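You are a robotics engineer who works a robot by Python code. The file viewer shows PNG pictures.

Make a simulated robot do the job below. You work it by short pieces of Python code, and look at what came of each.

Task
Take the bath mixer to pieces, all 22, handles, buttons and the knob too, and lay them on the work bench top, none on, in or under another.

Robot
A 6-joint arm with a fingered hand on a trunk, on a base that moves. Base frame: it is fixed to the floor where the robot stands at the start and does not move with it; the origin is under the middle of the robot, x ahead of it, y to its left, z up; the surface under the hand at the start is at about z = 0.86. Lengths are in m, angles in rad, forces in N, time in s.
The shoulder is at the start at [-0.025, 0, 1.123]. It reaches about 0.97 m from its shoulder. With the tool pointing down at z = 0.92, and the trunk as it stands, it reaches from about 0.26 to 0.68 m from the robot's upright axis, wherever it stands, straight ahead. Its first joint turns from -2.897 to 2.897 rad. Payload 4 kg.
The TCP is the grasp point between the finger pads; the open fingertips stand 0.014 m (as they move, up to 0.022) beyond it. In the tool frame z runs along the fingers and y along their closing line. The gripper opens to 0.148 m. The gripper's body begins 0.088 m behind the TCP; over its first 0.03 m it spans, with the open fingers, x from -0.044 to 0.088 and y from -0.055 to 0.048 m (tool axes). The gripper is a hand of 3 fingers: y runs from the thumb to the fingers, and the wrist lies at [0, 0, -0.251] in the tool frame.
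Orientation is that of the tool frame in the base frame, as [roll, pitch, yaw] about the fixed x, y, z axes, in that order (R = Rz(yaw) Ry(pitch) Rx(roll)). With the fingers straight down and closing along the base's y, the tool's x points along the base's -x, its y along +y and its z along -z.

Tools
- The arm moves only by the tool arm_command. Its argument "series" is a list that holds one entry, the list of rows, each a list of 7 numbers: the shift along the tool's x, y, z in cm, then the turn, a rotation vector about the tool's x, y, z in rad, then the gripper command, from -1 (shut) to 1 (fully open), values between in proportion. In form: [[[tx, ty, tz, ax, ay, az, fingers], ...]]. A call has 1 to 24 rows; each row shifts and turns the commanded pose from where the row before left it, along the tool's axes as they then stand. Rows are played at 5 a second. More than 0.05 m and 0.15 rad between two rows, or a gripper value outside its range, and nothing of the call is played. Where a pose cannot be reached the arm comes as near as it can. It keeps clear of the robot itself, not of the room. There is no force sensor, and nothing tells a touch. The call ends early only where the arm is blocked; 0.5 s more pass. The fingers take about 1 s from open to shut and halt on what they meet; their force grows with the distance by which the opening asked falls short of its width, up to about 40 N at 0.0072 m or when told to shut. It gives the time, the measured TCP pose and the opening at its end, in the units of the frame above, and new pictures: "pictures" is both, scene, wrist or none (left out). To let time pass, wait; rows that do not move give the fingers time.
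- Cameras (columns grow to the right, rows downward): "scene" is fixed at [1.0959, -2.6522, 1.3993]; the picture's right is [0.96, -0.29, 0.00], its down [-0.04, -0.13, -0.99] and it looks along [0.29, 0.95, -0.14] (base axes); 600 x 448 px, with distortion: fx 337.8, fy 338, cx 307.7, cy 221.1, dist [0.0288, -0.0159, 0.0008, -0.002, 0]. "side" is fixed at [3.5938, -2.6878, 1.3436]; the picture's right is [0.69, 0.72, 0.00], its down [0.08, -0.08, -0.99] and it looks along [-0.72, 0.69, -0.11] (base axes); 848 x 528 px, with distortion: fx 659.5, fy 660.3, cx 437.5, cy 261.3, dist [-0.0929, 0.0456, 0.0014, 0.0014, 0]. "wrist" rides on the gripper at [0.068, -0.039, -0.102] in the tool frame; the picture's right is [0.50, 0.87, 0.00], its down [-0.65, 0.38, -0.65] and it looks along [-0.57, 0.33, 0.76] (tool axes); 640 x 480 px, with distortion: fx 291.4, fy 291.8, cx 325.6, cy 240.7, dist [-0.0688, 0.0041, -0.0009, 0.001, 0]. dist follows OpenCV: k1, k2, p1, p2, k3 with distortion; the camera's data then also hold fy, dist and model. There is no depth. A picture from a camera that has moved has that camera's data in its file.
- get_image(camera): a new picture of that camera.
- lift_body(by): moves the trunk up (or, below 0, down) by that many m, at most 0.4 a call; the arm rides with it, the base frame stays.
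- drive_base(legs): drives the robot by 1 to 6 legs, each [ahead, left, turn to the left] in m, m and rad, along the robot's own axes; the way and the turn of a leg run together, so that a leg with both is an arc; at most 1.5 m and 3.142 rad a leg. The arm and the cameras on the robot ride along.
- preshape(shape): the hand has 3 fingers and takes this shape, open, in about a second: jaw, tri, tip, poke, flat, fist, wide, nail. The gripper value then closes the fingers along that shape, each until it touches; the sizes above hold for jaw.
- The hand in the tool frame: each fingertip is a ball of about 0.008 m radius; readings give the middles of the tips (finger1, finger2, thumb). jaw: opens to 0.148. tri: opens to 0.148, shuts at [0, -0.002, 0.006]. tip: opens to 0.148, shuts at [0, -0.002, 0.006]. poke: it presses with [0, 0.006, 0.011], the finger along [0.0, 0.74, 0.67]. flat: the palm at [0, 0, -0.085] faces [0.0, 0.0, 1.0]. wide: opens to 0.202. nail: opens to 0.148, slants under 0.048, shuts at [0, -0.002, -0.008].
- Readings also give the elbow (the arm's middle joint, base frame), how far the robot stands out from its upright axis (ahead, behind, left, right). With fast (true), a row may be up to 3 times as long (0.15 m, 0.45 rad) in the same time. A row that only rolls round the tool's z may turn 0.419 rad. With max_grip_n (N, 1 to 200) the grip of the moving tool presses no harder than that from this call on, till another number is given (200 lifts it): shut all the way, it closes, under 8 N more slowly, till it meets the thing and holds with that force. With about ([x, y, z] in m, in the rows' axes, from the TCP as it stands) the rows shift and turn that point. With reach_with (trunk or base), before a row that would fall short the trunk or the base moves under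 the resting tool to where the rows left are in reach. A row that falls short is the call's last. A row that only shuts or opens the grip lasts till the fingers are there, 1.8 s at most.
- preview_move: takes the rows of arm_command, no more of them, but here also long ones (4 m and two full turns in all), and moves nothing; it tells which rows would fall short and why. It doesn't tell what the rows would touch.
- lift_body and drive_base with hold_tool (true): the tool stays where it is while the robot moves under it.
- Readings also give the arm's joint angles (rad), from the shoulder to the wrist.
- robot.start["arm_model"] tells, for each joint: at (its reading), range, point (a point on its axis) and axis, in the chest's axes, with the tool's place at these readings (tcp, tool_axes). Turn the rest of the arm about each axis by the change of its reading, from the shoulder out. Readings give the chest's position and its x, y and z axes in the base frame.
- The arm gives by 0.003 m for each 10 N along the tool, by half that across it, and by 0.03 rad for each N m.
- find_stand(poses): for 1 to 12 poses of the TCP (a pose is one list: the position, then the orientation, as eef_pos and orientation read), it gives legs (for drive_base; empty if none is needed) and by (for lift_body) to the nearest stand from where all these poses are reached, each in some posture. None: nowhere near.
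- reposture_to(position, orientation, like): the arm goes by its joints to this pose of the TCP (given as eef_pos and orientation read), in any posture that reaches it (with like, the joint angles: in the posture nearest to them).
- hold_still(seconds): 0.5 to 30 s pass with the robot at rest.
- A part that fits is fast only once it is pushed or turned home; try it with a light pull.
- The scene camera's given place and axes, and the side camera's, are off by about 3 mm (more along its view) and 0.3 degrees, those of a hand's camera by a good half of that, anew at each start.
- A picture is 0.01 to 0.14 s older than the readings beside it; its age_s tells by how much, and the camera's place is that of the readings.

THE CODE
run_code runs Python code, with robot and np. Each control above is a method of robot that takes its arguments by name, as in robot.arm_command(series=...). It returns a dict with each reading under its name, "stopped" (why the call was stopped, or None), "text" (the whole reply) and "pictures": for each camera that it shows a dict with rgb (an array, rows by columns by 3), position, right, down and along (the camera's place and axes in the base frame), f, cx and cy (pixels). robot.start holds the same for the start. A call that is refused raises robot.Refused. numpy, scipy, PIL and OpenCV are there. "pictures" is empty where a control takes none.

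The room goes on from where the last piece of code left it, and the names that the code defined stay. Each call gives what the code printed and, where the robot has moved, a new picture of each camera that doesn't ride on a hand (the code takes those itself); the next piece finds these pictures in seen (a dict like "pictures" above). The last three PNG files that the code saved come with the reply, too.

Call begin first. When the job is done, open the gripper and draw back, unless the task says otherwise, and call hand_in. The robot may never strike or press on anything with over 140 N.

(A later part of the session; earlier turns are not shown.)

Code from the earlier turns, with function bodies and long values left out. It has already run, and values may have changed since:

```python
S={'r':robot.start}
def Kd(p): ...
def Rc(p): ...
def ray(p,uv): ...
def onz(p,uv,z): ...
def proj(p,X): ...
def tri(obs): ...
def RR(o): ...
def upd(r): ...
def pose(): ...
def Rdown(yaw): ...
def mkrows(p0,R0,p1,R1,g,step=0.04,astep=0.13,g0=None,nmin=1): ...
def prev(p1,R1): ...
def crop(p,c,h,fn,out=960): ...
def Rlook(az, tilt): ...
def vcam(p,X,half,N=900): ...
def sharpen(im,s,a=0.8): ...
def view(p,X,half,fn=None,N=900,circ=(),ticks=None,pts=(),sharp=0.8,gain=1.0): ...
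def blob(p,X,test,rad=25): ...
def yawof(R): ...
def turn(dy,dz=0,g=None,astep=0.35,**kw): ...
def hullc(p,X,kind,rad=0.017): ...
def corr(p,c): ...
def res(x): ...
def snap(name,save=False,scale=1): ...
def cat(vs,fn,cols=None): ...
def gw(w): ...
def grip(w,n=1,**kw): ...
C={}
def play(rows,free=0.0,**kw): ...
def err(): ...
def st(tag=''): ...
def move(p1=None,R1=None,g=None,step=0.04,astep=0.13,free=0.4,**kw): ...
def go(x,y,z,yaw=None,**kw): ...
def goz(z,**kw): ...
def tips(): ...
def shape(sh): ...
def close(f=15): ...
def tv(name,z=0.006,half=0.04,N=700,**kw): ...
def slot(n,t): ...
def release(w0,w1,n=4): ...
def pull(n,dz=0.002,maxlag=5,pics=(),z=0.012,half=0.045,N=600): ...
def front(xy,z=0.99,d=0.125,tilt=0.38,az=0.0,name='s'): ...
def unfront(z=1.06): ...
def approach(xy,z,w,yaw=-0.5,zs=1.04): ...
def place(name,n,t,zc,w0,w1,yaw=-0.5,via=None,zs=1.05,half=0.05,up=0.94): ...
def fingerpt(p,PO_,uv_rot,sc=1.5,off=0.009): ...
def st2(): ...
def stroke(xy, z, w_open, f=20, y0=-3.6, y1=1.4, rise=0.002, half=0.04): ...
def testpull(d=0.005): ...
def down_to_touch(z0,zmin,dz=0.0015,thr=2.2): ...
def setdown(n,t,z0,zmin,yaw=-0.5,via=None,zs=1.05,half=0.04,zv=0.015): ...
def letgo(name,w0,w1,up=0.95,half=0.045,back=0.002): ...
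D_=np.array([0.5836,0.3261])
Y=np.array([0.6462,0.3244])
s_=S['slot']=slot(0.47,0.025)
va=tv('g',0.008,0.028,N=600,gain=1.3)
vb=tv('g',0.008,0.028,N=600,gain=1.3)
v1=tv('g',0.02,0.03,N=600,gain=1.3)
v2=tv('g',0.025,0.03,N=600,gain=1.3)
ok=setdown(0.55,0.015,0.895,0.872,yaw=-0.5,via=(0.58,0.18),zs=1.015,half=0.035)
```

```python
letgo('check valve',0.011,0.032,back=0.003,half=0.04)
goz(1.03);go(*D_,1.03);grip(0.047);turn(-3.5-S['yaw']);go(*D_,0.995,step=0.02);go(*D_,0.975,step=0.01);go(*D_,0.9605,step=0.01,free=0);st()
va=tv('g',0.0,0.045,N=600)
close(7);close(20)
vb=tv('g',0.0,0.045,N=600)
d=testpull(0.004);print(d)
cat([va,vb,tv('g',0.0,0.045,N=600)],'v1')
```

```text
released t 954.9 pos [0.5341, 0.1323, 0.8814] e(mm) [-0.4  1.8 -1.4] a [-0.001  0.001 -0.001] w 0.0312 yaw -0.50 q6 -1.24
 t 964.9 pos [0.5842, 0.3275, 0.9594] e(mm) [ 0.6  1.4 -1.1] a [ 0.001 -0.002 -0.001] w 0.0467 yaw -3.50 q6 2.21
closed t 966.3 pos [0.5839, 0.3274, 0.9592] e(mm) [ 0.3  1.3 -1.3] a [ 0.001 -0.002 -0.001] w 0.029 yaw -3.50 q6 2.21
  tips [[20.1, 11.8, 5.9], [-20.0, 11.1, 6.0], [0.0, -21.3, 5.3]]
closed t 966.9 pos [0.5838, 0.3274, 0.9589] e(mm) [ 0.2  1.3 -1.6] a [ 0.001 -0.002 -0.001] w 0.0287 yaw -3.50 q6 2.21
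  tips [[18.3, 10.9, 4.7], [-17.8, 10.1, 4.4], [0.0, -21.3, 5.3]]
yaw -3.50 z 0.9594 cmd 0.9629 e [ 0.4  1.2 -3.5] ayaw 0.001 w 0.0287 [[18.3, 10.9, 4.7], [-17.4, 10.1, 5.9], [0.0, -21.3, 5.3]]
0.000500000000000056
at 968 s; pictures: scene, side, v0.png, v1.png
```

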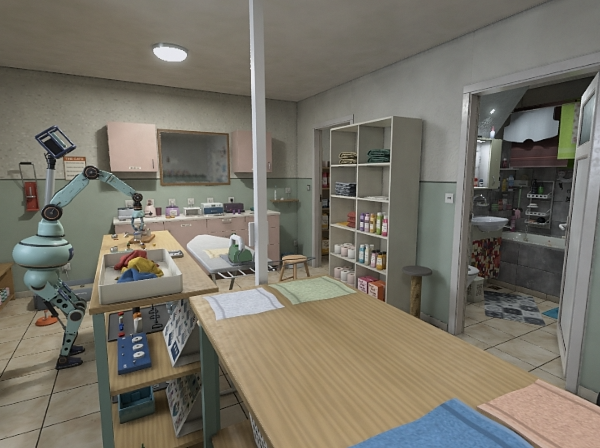

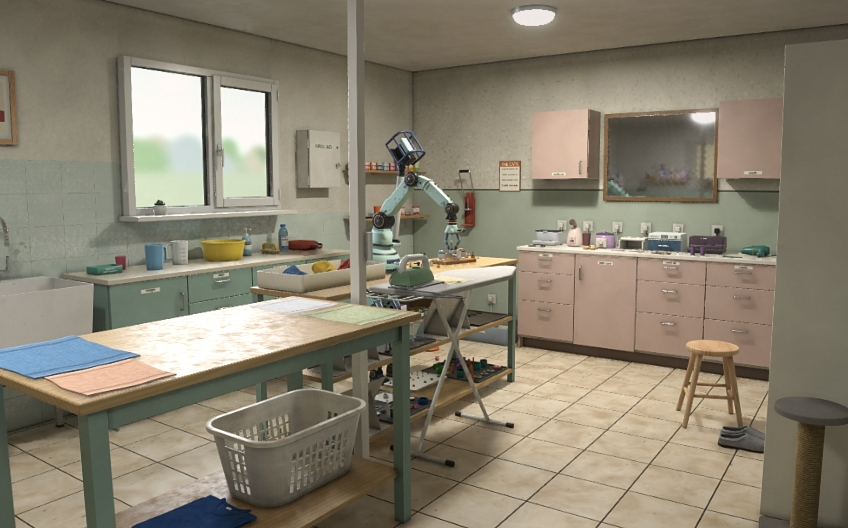

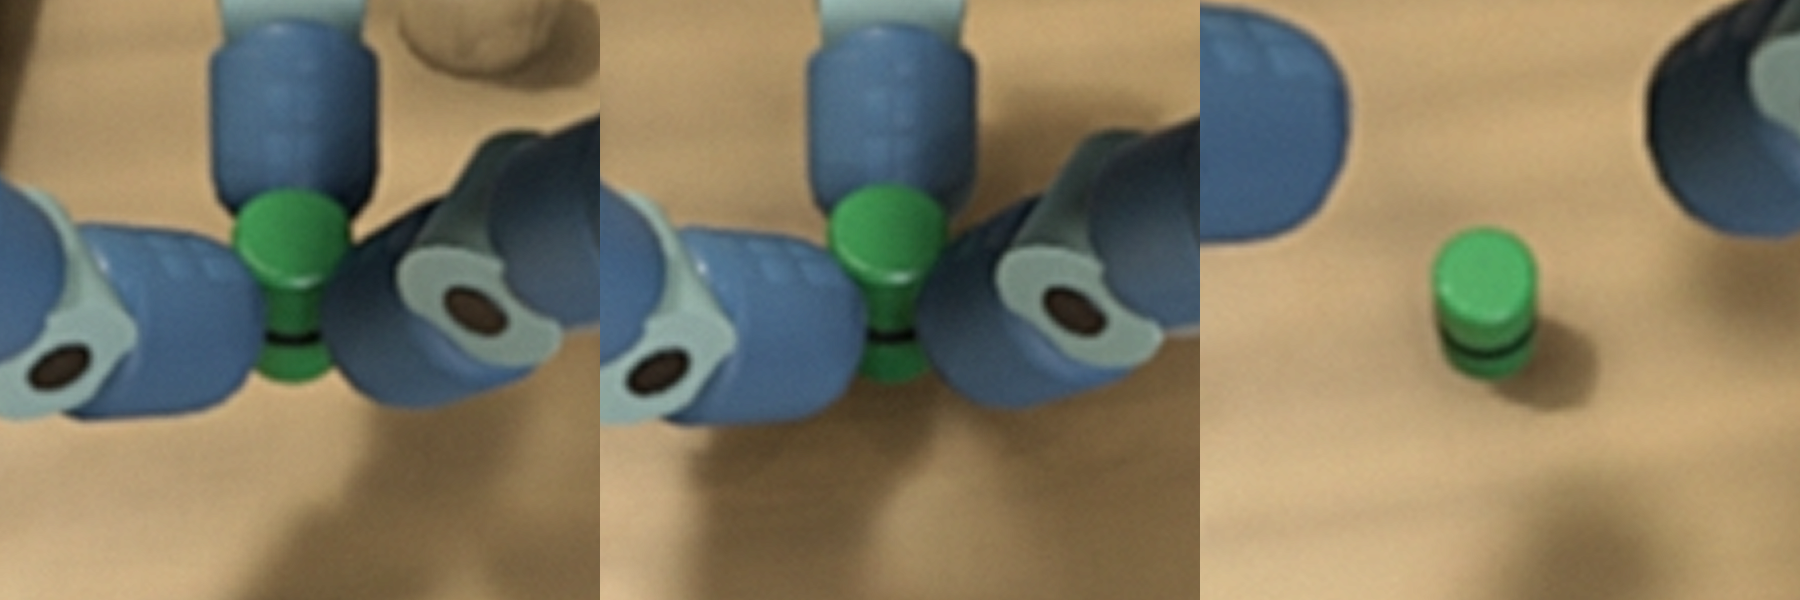

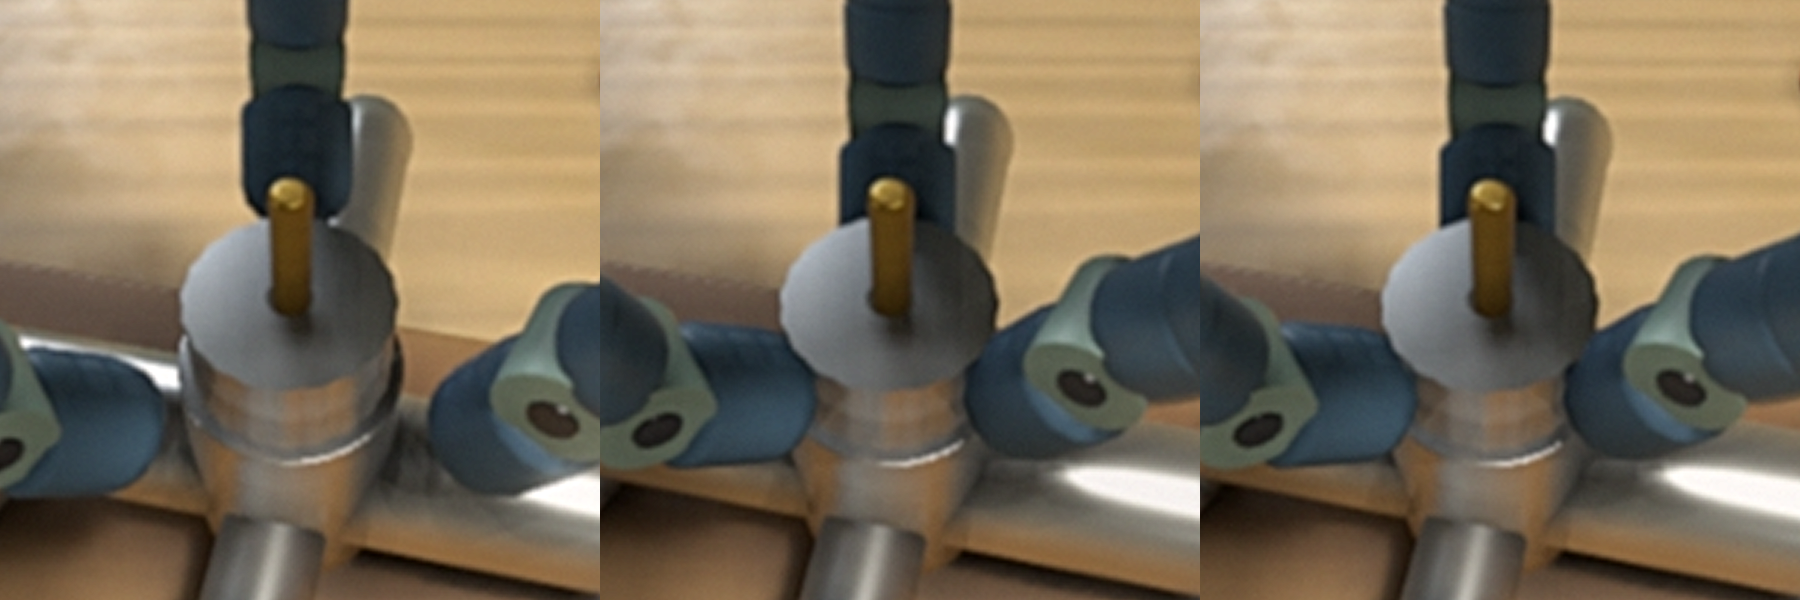

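```python
goz(0.9605);release(0.03,0.047,3)
C['p'][1]+=0.0007
z=0.9605
for k in range(3):
    vs=stroke(D_,z,0.047,f=22 if k==0 else 18,y0=-3.5,y1=1.4,rise=0.002,half=0.045)
    d=testpull(0.0045);print('rise',d);vs.append(tv('g',0.004,0.045,N=600));cat(vs,'v%d'%min(k,1))
    if d>0.0035: break
    z+=0.001;goz(z);release(0.03,0.047,3)
```

```text
released t 969.7 pos [0.5843, 0.327, 0.9613] e(mm) [0.7 0.9 0.8] a [ 0.    -0.004 -0.001] w 0.0479 yaw -3.50 q6 2.20
open t 970.5 pos [0.5834, 0.3243, 0.9598] e(mm) [-0.1 -1.3 -0.5] a [ 0.    -0.003 -0.   ] w 0.0481 yaw -3.50 q6 2.20
closed t 971.8 pos [0.5829, 0.3241, 0.9596] e(mm) [-0.6 -1.5 -0.7] a [ 0.001 -0.001 -0.   ] w 0.0272 yaw -3.50 q6 2.20
  tips [[19.1, 10.1, 6.0], [-19.8, 11.3, 6.7], [-0.3, -23.3, 6.5]]
closed t 972.5 pos [0.5842, 0.325, 0.9601] e(mm) [ 0.7 -0.6 -0.2] a [ 0.001 -0.001  0.002] w 0.0281 yaw -3.50 q6 2.20
  tips [[17.5, 9.8, 5.5], [-17.3, 9.4, 5.6], [-0.3, -21.6, 6.3]]
yaw -2.52 z 0.9597 cmd 0.9607 e [-0.7 -2.6 -1. ] ayaw 0.002 w 0.0285 [[23.8, 8.1, 6.0], [-8.9, 13.7, 4.1], [0.1, -21.3, 5.5]]
yaw -1.54 z 0.9613 cmd 0.9611 e [2.2 0.2 0.2] ayaw 0.002 w 0.0285 [[19.0, 12.3, 6.2], [-15.2, 9.5, 5.3], [0.1, -21.3, 5.5]]
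yaw -0.56 z 0.9614 cmd 0.9615 e [ 4.7  0.9 -0.1] ayaw 0.001 w 0.0289 [[17.9, 12.8, 6.1], [-16.9, 11.7, 4.9], [-0.3, -21.7, 5.1]]
yaw 0.42 z 0.9619 cmd 0.9619 e [2.3 2.7 0. ] ayaw -0.002 w 0.0283 [[18.0, 11.9, 4.1], [-17.3, 9.9, 5.9], [0.2, -22.2, 6.0]]
yaw 1.40 z 0.9617 cmd 0.9623 e [ 0.4  1.4 -0.6] ayaw -0.001 w 0.0282 [[18.4, 10.9, 4.4], [-17.3, 9.9, 5.9], [0.2, -22.2, 6.0]]
yaw 1.40 z 0.9639 cmd 0.9662 e [-0.5  0.9 -2.3] ayaw 0.003 w 0.0280 [[18.9, 10.0, 4.4], [-17.3, 9.9, 5.9], [0.0, -21.7, 5.7]]
rise 0.0021999999999999797
released t 984.5 pos [0.5845, 0.3249, 0.9622] e(mm) [ 1.  -0.7  0.7] a [-0.004  0.001 -0.001] w 0.0475 yaw 1.40 q6 -2.69
open t 988.2 pos [0.5848, 0.3252, 0.9621] e(mm) [ 0.8 -0.6  0.4] a [-0.001 -0.002  0.002] w 0.0475 yaw -3.50 q6 2.20
closed t 989.7 pos [0.5844, 0.3254, 0.9628] e(mm) [ 0.4 -0.4  1.1] a [-0.001 -0.002  0.003] w 0.0311 yaw -3.50 q6 2.20
  tips [[18.7, 11.3, 5.8], [-18.9, 11.2, 4.3], [-0.3, -23.0, 4.8]]
closed t 990.4 pos [0.5845, 0.3255, 0.9626] e(mm) [ 0.5 -0.3  0.9] a [-0.001 -0.002  0.003] w 0.0308 yaw -3.50 q6 2.20
  tips [[17.9, 10.2, 4.4], [-18.9, 11.2, 4.3], [-0.2, -22.4, 5.4]]
yaw -2.52 z 0.9612 cmd 0.9621 e [-0.3 -0.  -0.9] ayaw 0.002 w 0.0303 [[17.9, 10.2, 4.4], [-17.6, 10.9, 4.6], [0.4, -21.0, 4.8]]
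yaw -1.54 z 0.9640 cmd 0.9625 e [ 1.9 -0.2  1.5] ayaw -0.000 w 0.0309 [[17.9, 10.2, 4.4], [-17.6, 10.9, 4.6], [0.4, -21.0, 4.8]]
yaw -0.56 z 0.9644 cmd 0.9629 e [ 1.5 -0.3  1.5] ayaw 0.002 w 0.0297 [[17.9, 10.2, 4.4], [-18.0, 12.0, 5.2], [0.4, -21.0, 4.8]]
yaw 0.42 z 0.9638 cmd 0.9633 e [-0.1 -0.4  0.5] ayaw -0.003 w 0.0296 [[17.0, 10.3, 5.4], [-18.0, 12.0, 5.2], [0.4, -21.0, 4.8]]
yaw 1.40 z 0.9641 cmd 0.9637 e [ 0.3 -0.7  0.4] ayaw -0.004 w 0.0292 [[17.0, 10.3, 5.4], [-18.0, 12.0, 5.2], [0.4, -21.0, 4.8]]
yaw 1.40 z 0.9659 cmd 0.9686 e [ 0.3 -0.6 -2.7] ayaw -0.004 w 0.0286 [[18.2, 10.7, 6.4], [-18.0, 12.0, 5.2], [0.4, -21.0, 4.8]]
rise 0.0018000000000000238
released t 1002.5 pos [0.5844, 0.3253, 0.9661] e(mm) [ 0.4 -0.5  3.6] a [-0.005  0.004 -0.007] w 0.0468 yaw 1.40 q6 -2.69
open t 1006.4 pos [0.5852, 0.325, 0.9659] e(mm) [ 1.1 -0.8  2.4] a [-0.002  0.003 -0.   ] w 0.0468 yaw -3.50 q6 2.20
closed t 1007.7 pos [0.5854, 0.3249, 0.9658] e(mm) [ 1.3 -0.9  2.3] a [-0.002  0.003  0.002] w 0.0284 yaw -3.50 q6 2.20
  tips [[19.3, 11.1, 5.7], [-19.5, 11.0, 6.2], [-0.3, -23.1, 6.3]]
closed t 1008.3 pos [0.5852, 0.3249, 0.9656] e(mm) [ 1.1 -0.9  2.1] a [-0.002  0.003  0.002] w 0.0283 yaw -3.50 q6 2.20
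  tips [[18.0, 10.9, 6.0], [-18.2, 11.4, 4.2], [-0.4, -22.0, 6.3]]
yaw -2.52 z 0.9658 cmd 0.9639 e [ 0.9 -0.5  1.9] ayaw 0.005 w 0.0284 [[18.1, 11.5, 6.6], [-18.2, 11.4, 4.2], [-0.1, -20.2, 4.8]]
yaw -1.54 z 0.9662 cmd 0.9643 e [ 0.9 -0.6  1.9] ayaw 0.007 w 0.0279 [[18.1, 11.5, 6.6], [-18.0, 12.4, 5.3], [-0.1, -20.2, 4.8]]
yaw -0.56 z 0.9661 cmd 0.9647 e [ 0.4 -0.1  1.4] ayaw 0.001 w 0.0279 [[18.1, 11.5, 6.6], [-18.2, 11.0, 5.2], [-0.1, -20.2, 4.8]]
yaw 0.42 z 0.9664 cmd 0.9651 e [0.5 0.1 1.3] ayaw 0.002 w 0.0278 [[18.6, 10.3, 5.9], [-18.2, 11.0, 5.2], [-0.1, -20.2, 4.8]]
yaw 1.40 z 0.9661 cmd 0.9655 e [ 0.2 -0.7  0.6] ayaw 0.002 w 0.0274 [[18.6, 10.3, 5.9], [-17.2, 10.8, 4.3], [-0.3, -20.9, 6.2]]
yaw 1.40 z 0.9678 cmd 0.9706 e [-1.3  0.6 -2.8] ayaw 0.004 w 0.0271 [[18.6, 10.3, 5.9], [-18.1, 11.2, 5.9], [0.7, -21.7, 5.6]]
rise 0.0017000000000000348
released t 1020.0 pos [0.5823, 0.3252, 0.9674] e(mm) [-1.8 -0.6  3.9] a [-0.003  0.003 -0.003] w 0.0465 yaw 1.40 q6 -2.69
at 1020 s; pictures: scene, side, v0.png, v1.png
```

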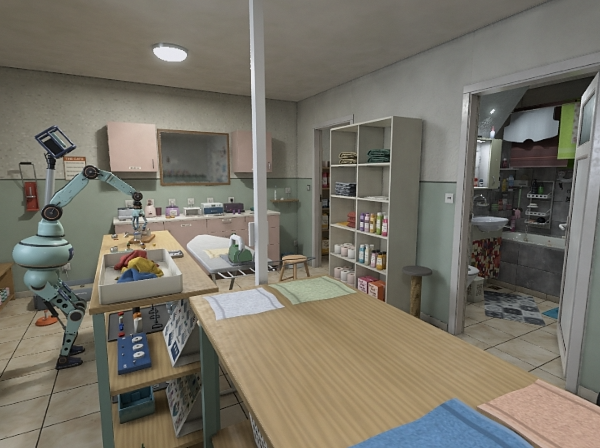

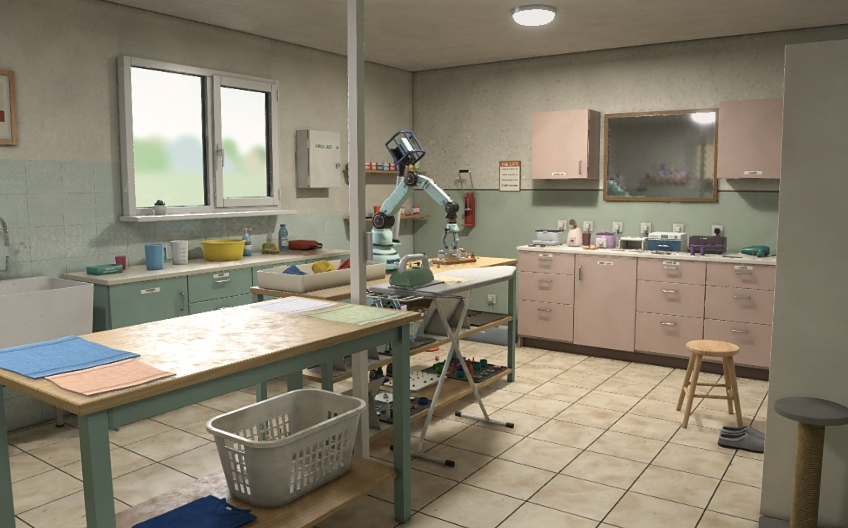

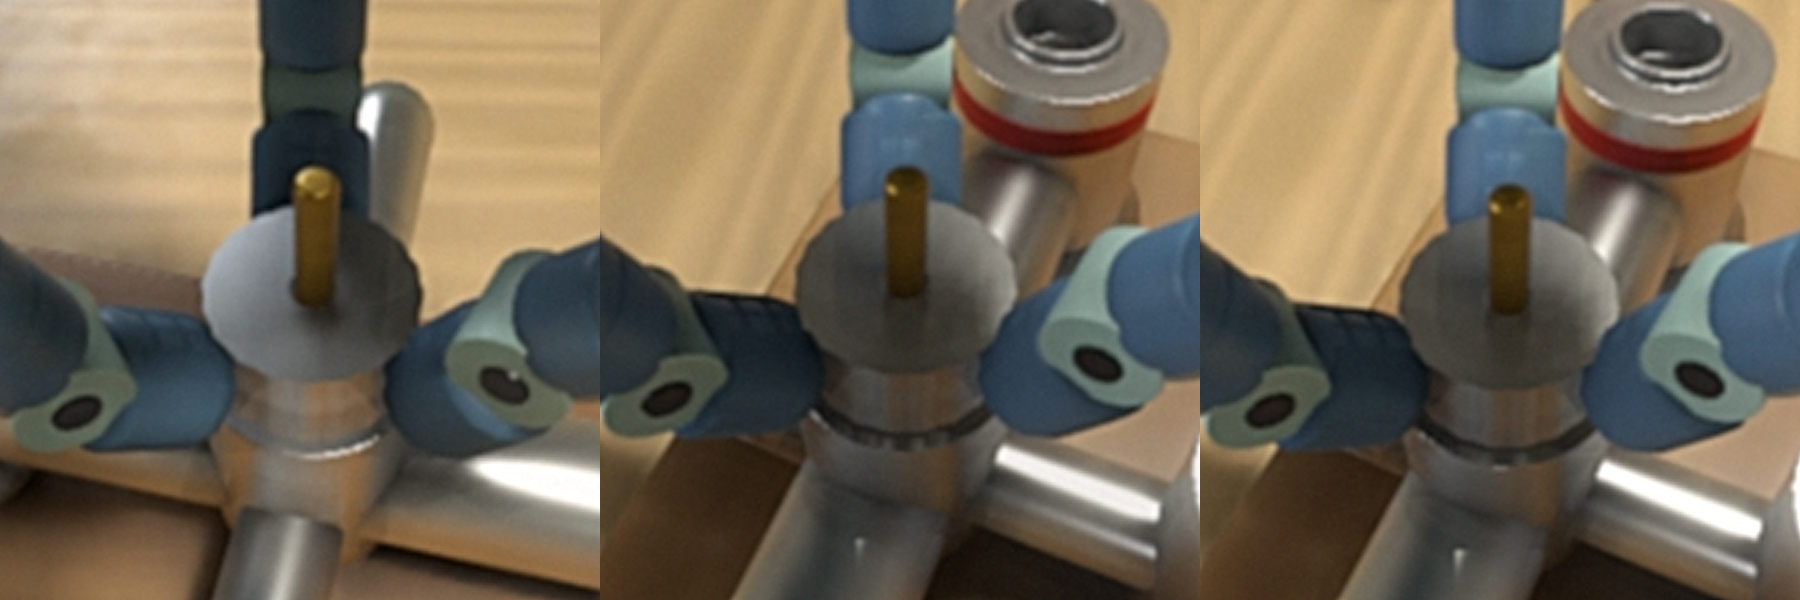

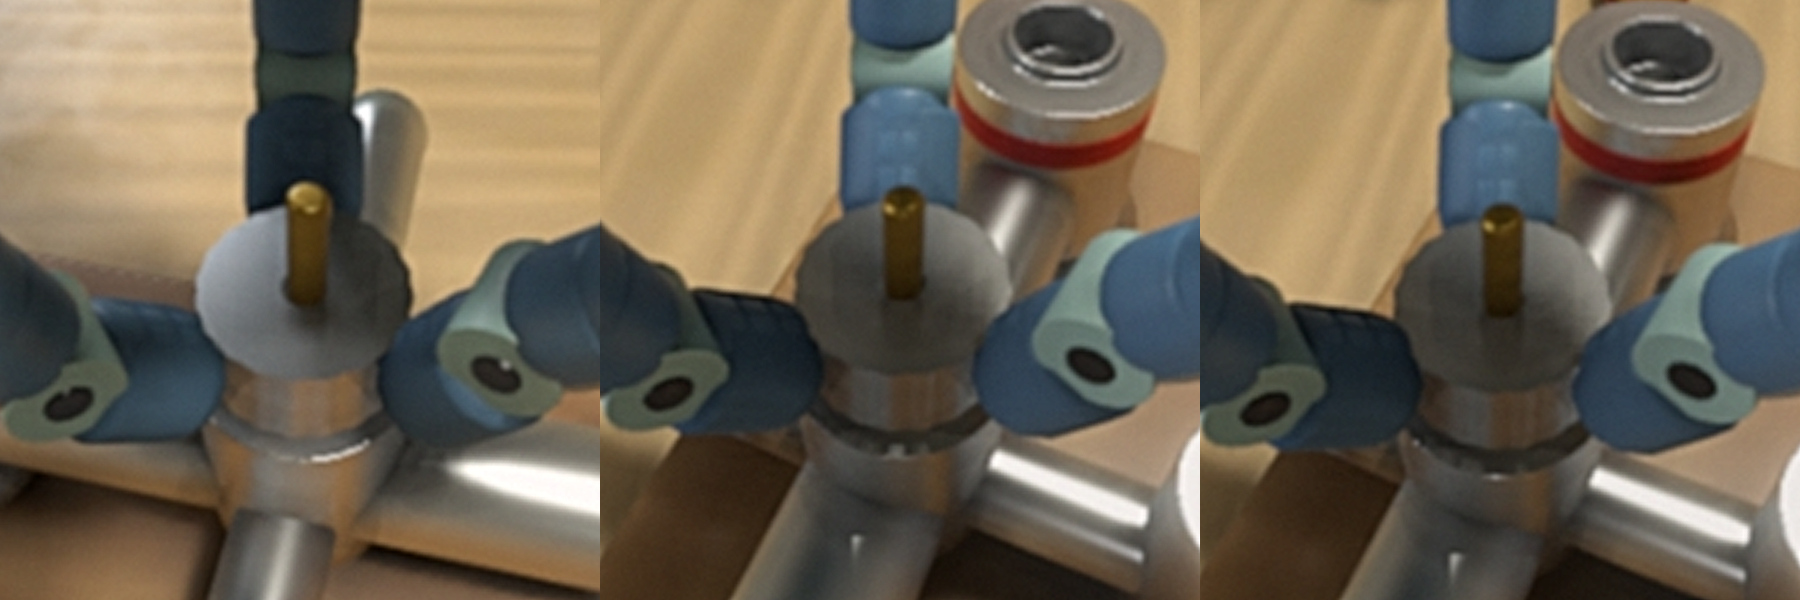

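```python
C['p'][2]+=0.002
z=0.9655
for k in range(3):
    vs=stroke(D_,z,0.047,f=18,y0=-3.5,y1=1.4,rise=0.0018,half=0.045)
    d=testpull(0.005);print('rise',d);vs.append(tv('g',0.004,0.045,N=600));cat(vs,'v1')
    if d>0.004: break
    z+=0.001;goz(z);release(0.03,0.047,3)
```

```text
open t 1023.8 pos [0.5843, 0.3264, 0.9658] e(mm) [0.5 0.2 0.2] a [0.001 0.002 0.002] w 0.0465 yaw -3.50 q6 2.20
closed t 1025.1 pos [0.583, 0.3266, 0.9659] e(mm) [-0.8  0.4  0.3] a [0.001 0.002 0.002] w 0.0282 yaw -3.50 q6 2.20
  tips [[19.8, 11.5, 5.7], [-18.8, 11.0, 6.0], [-0.1, -21.0, 5.7]]
closed t 1025.8 pos [0.5831, 0.3266, 0.9657] e(mm) [-0.7  0.4  0.1] a [0.001 0.002 0.002] w 0.0282 yaw -3.50 q6 2.20
  tips [[19.0, 11.1, 4.4], [-17.7, 10.9, 6.6], [-0.1, -21.0, 5.7]]
yaw -2.52 z 0.9671 cmd 0.9659 e [ 0.8 -1.2  1.2] ayaw 0.000 w 0.0277 [[19.0, 11.1, 4.4], [-18.5, 10.9, 6.2], [-0.1, -21.0, 5.7]]
yaw -1.54 z 0.9674 cmd 0.9663 e [ 1.  -1.6  1.1] ayaw 0.001 w 0.0280 [[19.0, 11.1, 4.4], [-18.3, 11.1, 4.8], [-0.1, -21.0, 5.7]]
yaw -0.56 z 0.9670 cmd 0.9667 e [ 0.3 -0.4  0.3] ayaw -0.004 w 0.0280 [[18.0, 10.5, 5.3], [-18.9, 10.3, 5.1], [-0.1, -21.0, 5.7]]
yaw 0.42 z 0.9673 cmd 0.9670 e [0.7 0.  0.3] ayaw -0.002 w 0.0280 [[18.8, 9.8, 4.9], [-17.9, 11.2, 5.0], [-0.1, -21.0, 5.7]]
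yaw 1.40 z 0.9704 cmd 0.9674 e [-1.2 -1.   3. ] ayaw -0.004 w 0.0283 [[18.8, 9.8, 4.9], [-18.3, 9.9, 5.4], [-0.1, -21.0, 5.7]]
yaw 1.40 z 0.9790 cmd 0.9754 e [-1.   0.2  3.6] ayaw -0.004 w 0.0276 [[18.8, 9.8, 4.9], [-18.3, 9.9, 5.4], [-0.1, -21.0, 5.7]]
rise 0.008599999999999941
at 1037 s; pictures: scene, side, v1.png
```

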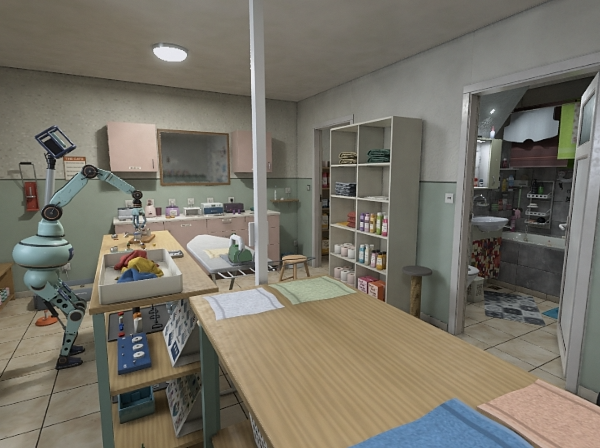

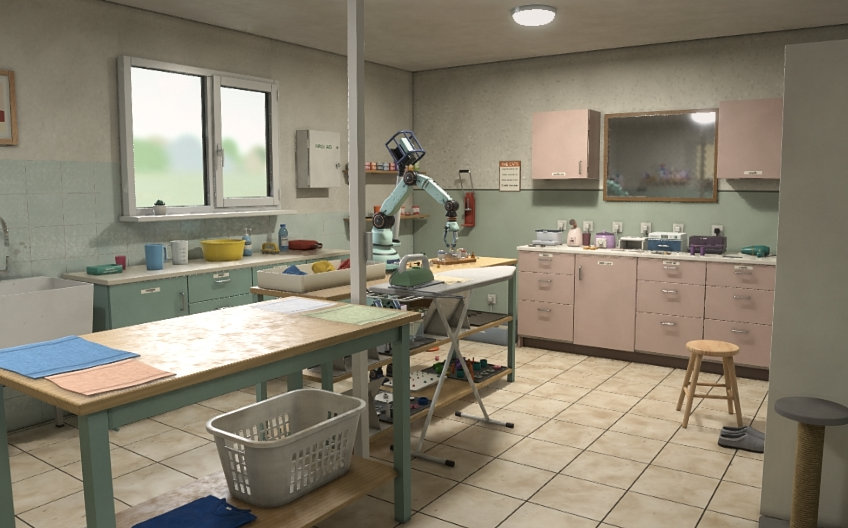

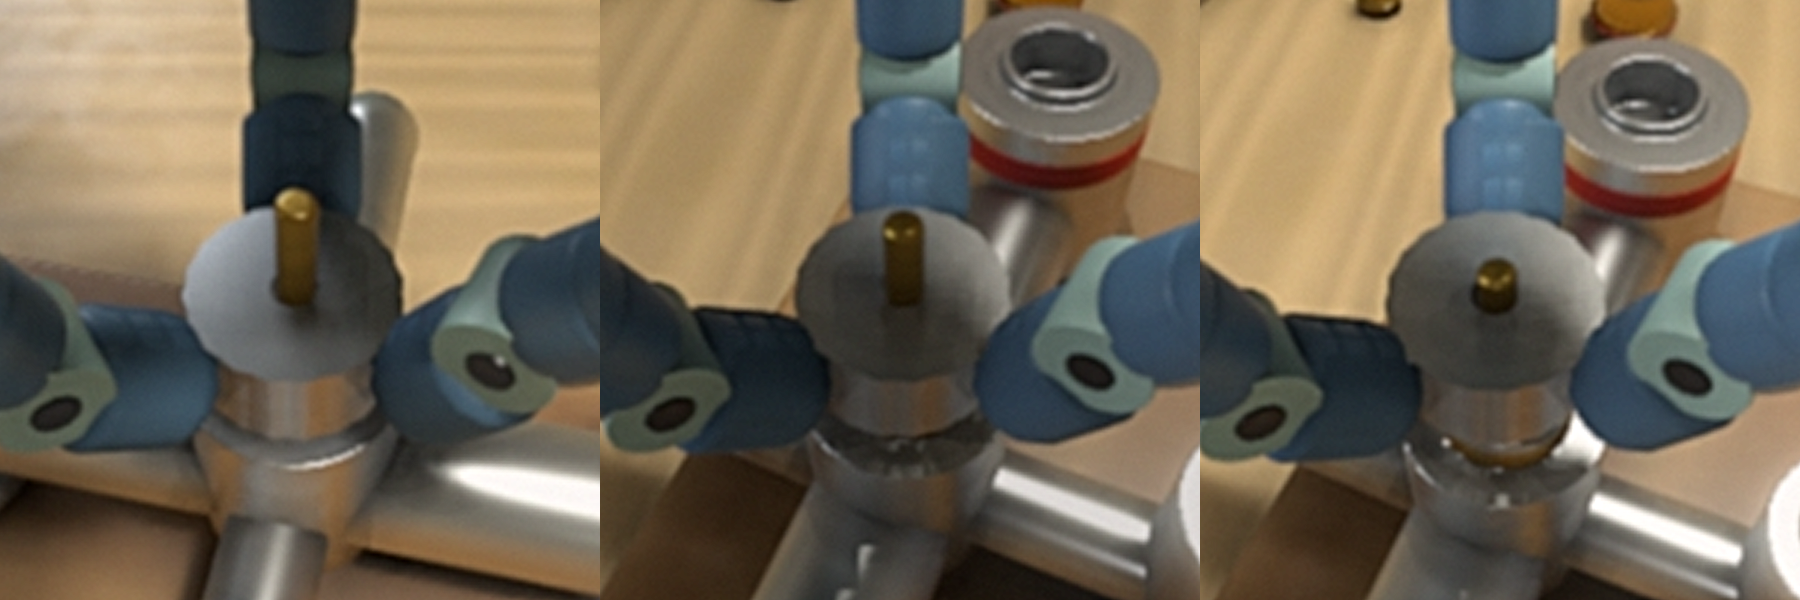

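```python
C['p'][2]+=0.003
close(12);goz(1.0,step=0.003);st2();goz(1.035,step=0.005);st2()
v0=tv('g',0.03,0.045,N=600)
ok=setdown(0.465,0.11,0.886,0.870,yaw=-0.3,via=(0.48,0.24),zs=1.035,half=0.045)
if ok:
    letgo('diverter cap',0.029,0.05,back=0.003,half=0.05)
    goz(1.05);turn(0.9-S['yaw'])
    p=front(D_+[0.02,0],z=0.99,d=0.11,az=np.pi/2-0.1,name='s3',tilt=0.36)
    v1=view(p,[*D_,0.963],0.03,N=800,ticks=(*D_,0.935,0.99,0.019),circ=[(*D_,0.944,0.0178)])
    move([*C['p'][:2],1.05],Rdown(0.9));grip(0.06);go(*D_,1.04);go(*D_,1.01,-0.55)
    v2=view(snap('y2'),[*D_,0.96],0.03,N=800,circ=[(*D_,0.944,0.0178)])
    cat([v1,v2],'v1')
else: cat([v0],'v1')
```

```text
closed t 1037.2 pos [0.5828, 0.3264, 0.979] e(mm) [-1.   0.2  0.6] a [-0.003 -0.002 -0.004] w 0.0276 yaw 1.40 q6 -2.69
  tips [[18.3, 11.3, 5.9], [-18.3, 9.9, 5.4], [-0.1, -21.0, 5.7]]
yaw 1.40 z 1.0002 cmd 1.0000 e [-1.4 -0.9  0.2] ayaw -0.004 w 0.0272 [[18.3, 11.3, 5.9], [-18.5, 9.7, 5.1], [-0.1, -21.0, 5.7]]
yaw 1.40 z 1.0341 cmd 1.0350 e [-2.1 -1.  -0.9] ayaw -0.004 w 0.0272 [[18.3, 11.3, 5.9], [-18.5, 9.7, 5.1], [-0.1, -21.0, 5.7]]
touch ['0.8835/-0.4', '0.8824/-0.0', '0.8808/-0.1', '0.8807/1.3', '0.8794/1.5', '0.8788/2.4', '0.8764/1.5', '0.8759/2.5', '0.8760/4.1'] w 0.0287
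released t 1054.9 pos [0.4309, 0.2042, 0.8762] e(mm) [ 0.3 -0.   1.3] a [-0.004 -0.002  0.002] w 0.0504 yaw -0.30 q6 -1.24
 t 1063.0 pos [0.593, 0.2166, 0.9895] e(mm) [ 0.2 -0.  -0.3] a [ 0.002 -0.002 -0.003] w 0.1469 yaw 0.92 q6 -2.95
at 1070 s; pictures: scene, side, v0.png, v1.png
```

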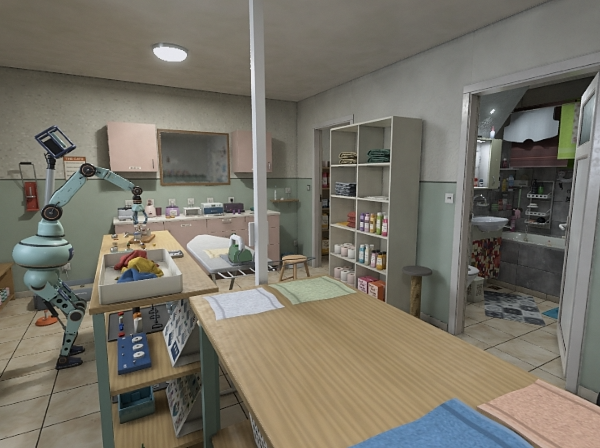

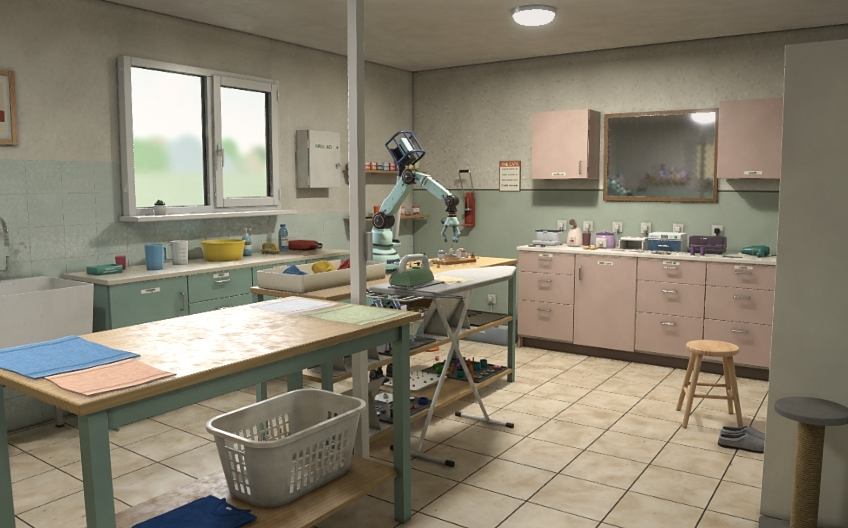

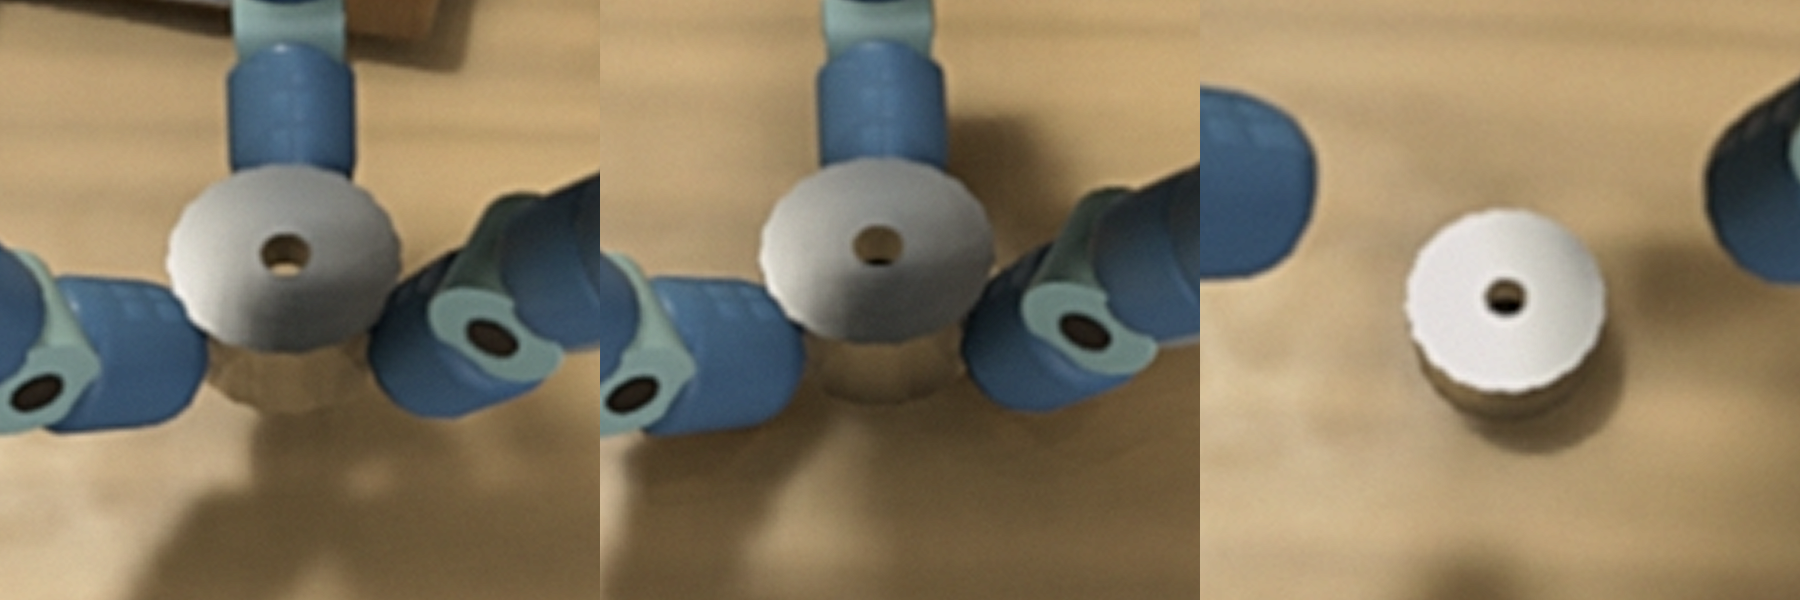

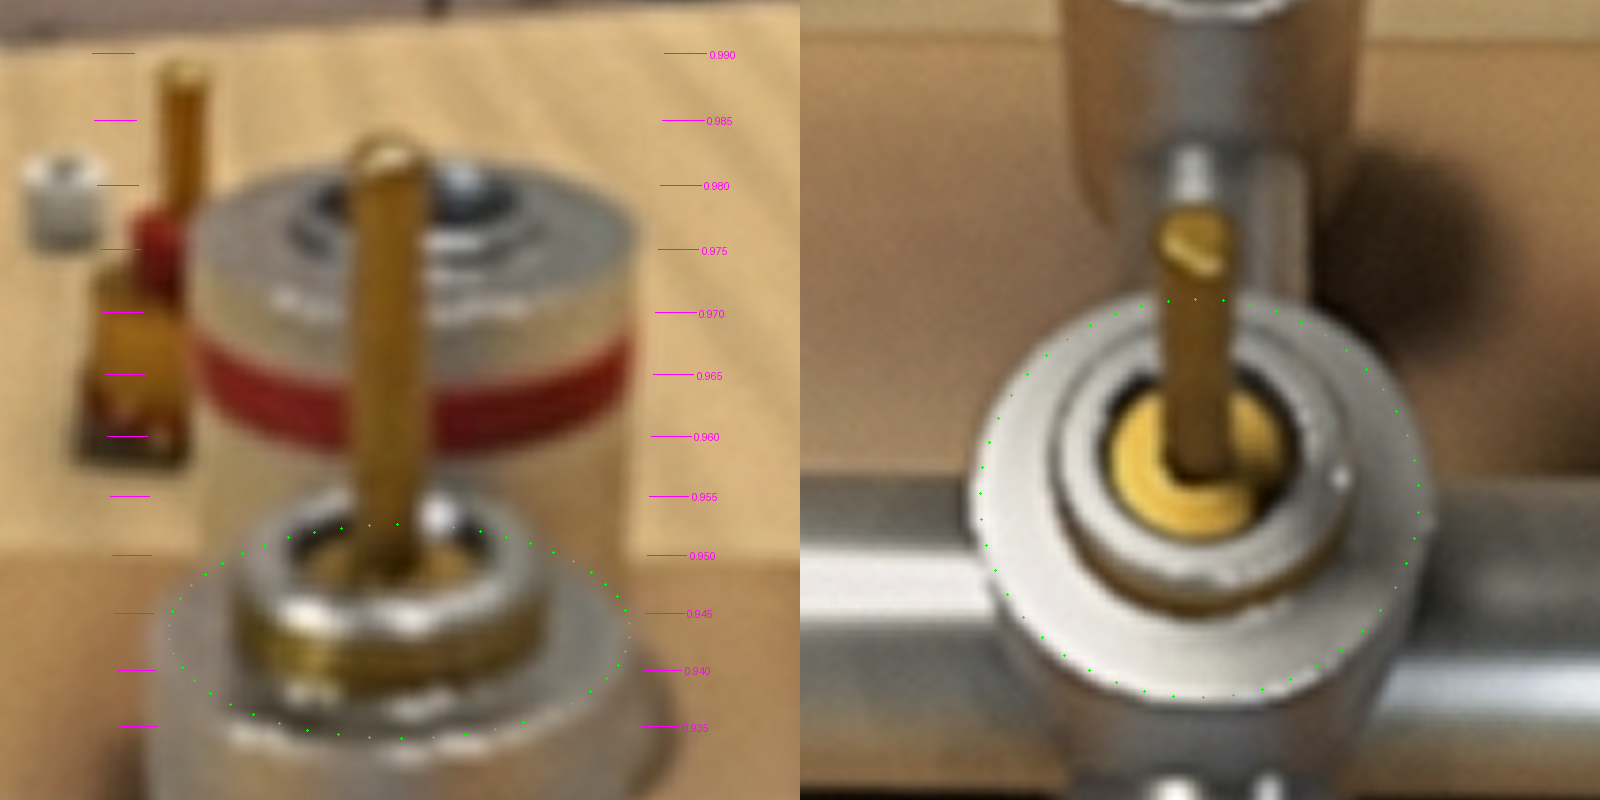

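```python
D_=np.array([0.5833,0.326])
grip(0.022)
go(*D_,0.995,step=0.01);go(*D_,0.98,step=0.01);go(*D_,0.970,step=0.005,free=0);st()
va=tv('g',0.008,0.03,N=600,gain=1.3)
close(6)
vb=tv('g',0.008,0.03,N=600,gain=1.3);cat([va,vb],'v0')
pull(7,dz=0.003,maxlag=4,pics=(1,4,6),z=0.025,half=0.03)
```

```text
t 1073.8 pos [0.5845, 0.3249, 0.9713] e(mm) [ 1.2 -1.1  1.3] a [ 0.003 -0.     0.   ] w 0.0224 yaw -0.55 q6 -0.75
closed t 1075.3 pos [0.5845, 0.3248, 0.9712] e(mm) [ 1.2 -1.2  1.2] a [ 0.003 -0.     0.   ] w 0.0019 yaw -0.55 q6 -0.75
  tips [[9.2, 4.6, 5.7], [-7.4, 3.9, 6.0], [-0.4, -8.2, 5.9]]
  cmd 0.9730 e [ 0.2 -1.   0.1] w 0.0022 [[9.2, 4.6, 5.7], [-7.4, 3.9, 6.0], [-0.4, -8.2, 5.9]]
  cmd 0.9760 e [ 0.1 -1.2  0.4] w 0.0022 [[9.2, 4.6, 5.7], [-7.4, 3.9, 6.0], [-0.4, -8.2, 5.9]]
  cmd 0.9790 e [ 0.6 -1.4 -0.8] w 0.0022 [[9.2, 4.6, 5.7], [-7.4, 3.9, 6.0], [-0.4, -8.2, 5.9]]
  cmd 0.9820 e [-0.1 -2.  -0.5] w 0.0024 [[8.7, 5.2, 5.5], [-7.4, 3.9, 6.0], [-0.4, -8.2, 5.9]]
  cmd 0.9850 e [-1.3 -1.   0. ] w 0.0027 [[8.7, 5.2, 5.5], [-7.4, 3.9, 6.0], [-0.4, -8.2, 5.9]]
  cmd 0.9880 e [-1.2 -1.5 -1.4] w 0.0027 [[8.7, 5.2, 5.5], [-7.4, 3.9, 6.0], [-0.4, -8.2, 5.9]]
  cmd 0.9910 e [-0.9 -2.1 -0.6] w 0.0027 [[8.7, 5.2, 5.5], [-7.4, 3.9, 6.0], [-0.4, -8.2, 5.9]]
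at 1079 s; pictures: scene, side, v0.png, v1.png
```

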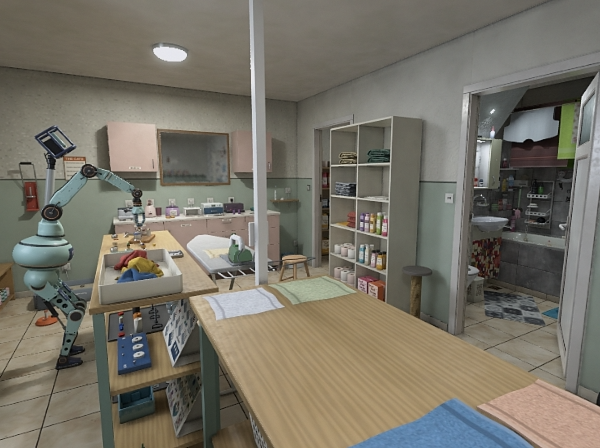

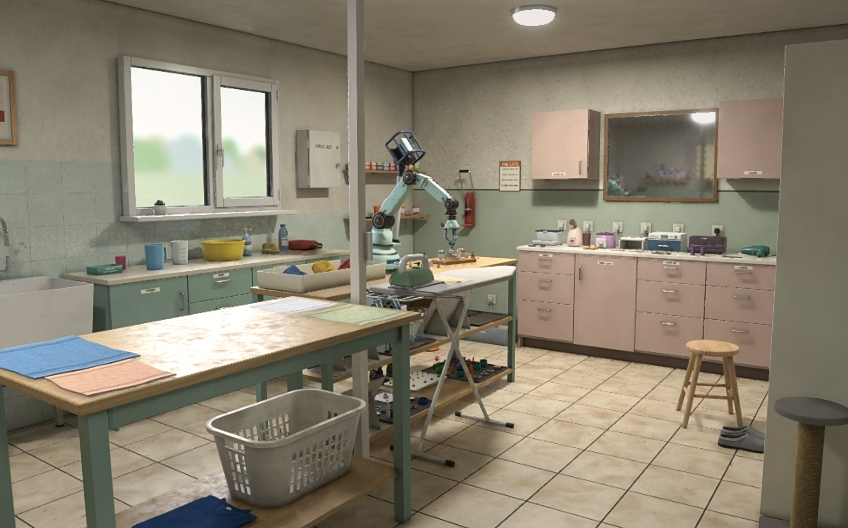

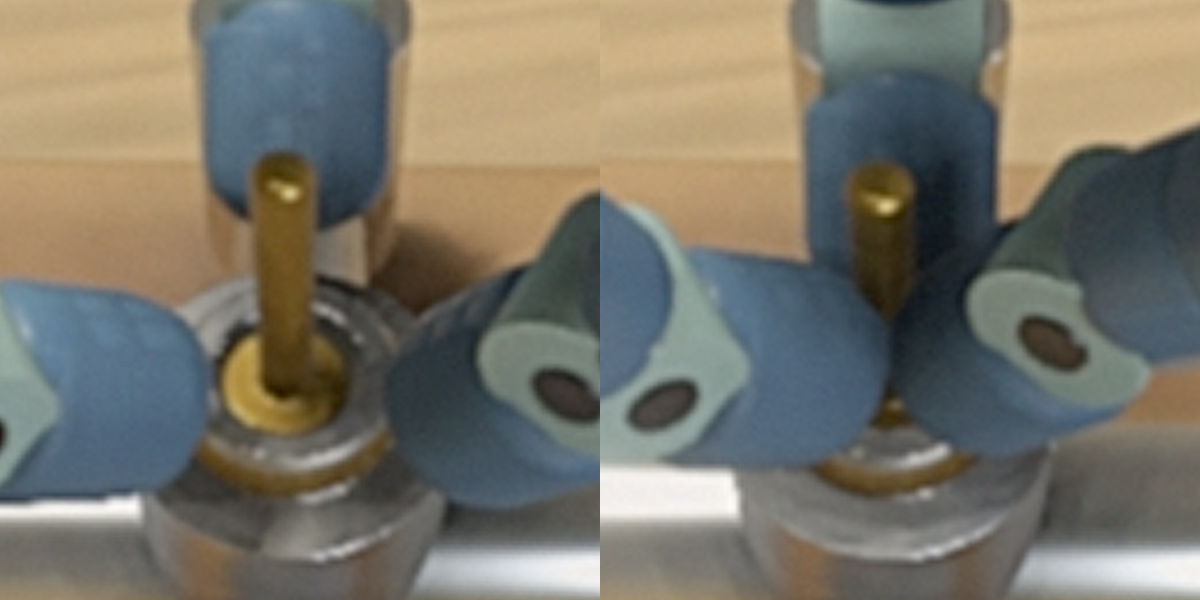

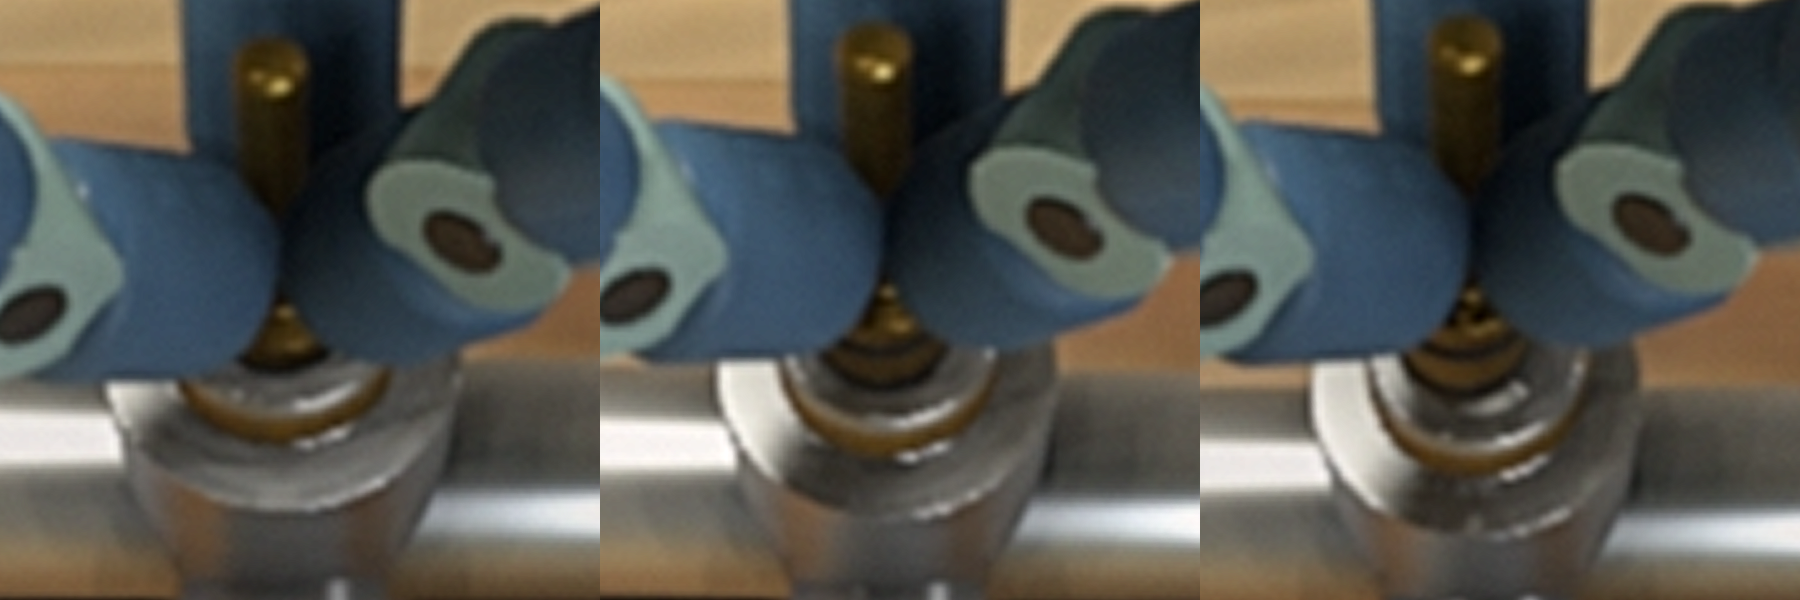

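```python
goz(1.005,step=0.003);st2();v1=tv('g',0.04,0.03,N=600,gain=1.3)
goz(1.03,step=0.005);st2();v2=tv('g',0.05,0.035,N=600,gain=1.3)
go(D_[0]+0.04,D_[1],1.03,step=0.01)
v3=view(snap('y2'),[*D_,0.945],0.025,N=600,gain=1.4)
cat([v1,v2,v3],'v1')
```

```text
yaw -0.55 z 1.0036 cmd 1.0050 e [-0.3 -1.  -1.4] ayaw 0.000 w 0.0026 [[8.7, 5.2, 5.5], [-7.4, 3.9, 6.0], [-0.4, -8.2, 5.9]]
yaw -0.55 z 1.0305 cmd 1.0300 e [ 1.1 -1.2  0.5] ayaw 0.000 w 0.0041 [[9.4, 6.1, 4.4], [-7.4, 3.9, 6.0], [-0.6, -6.8, 3.9]]
at 1083 s; pictures: scene, side, v1.png
```

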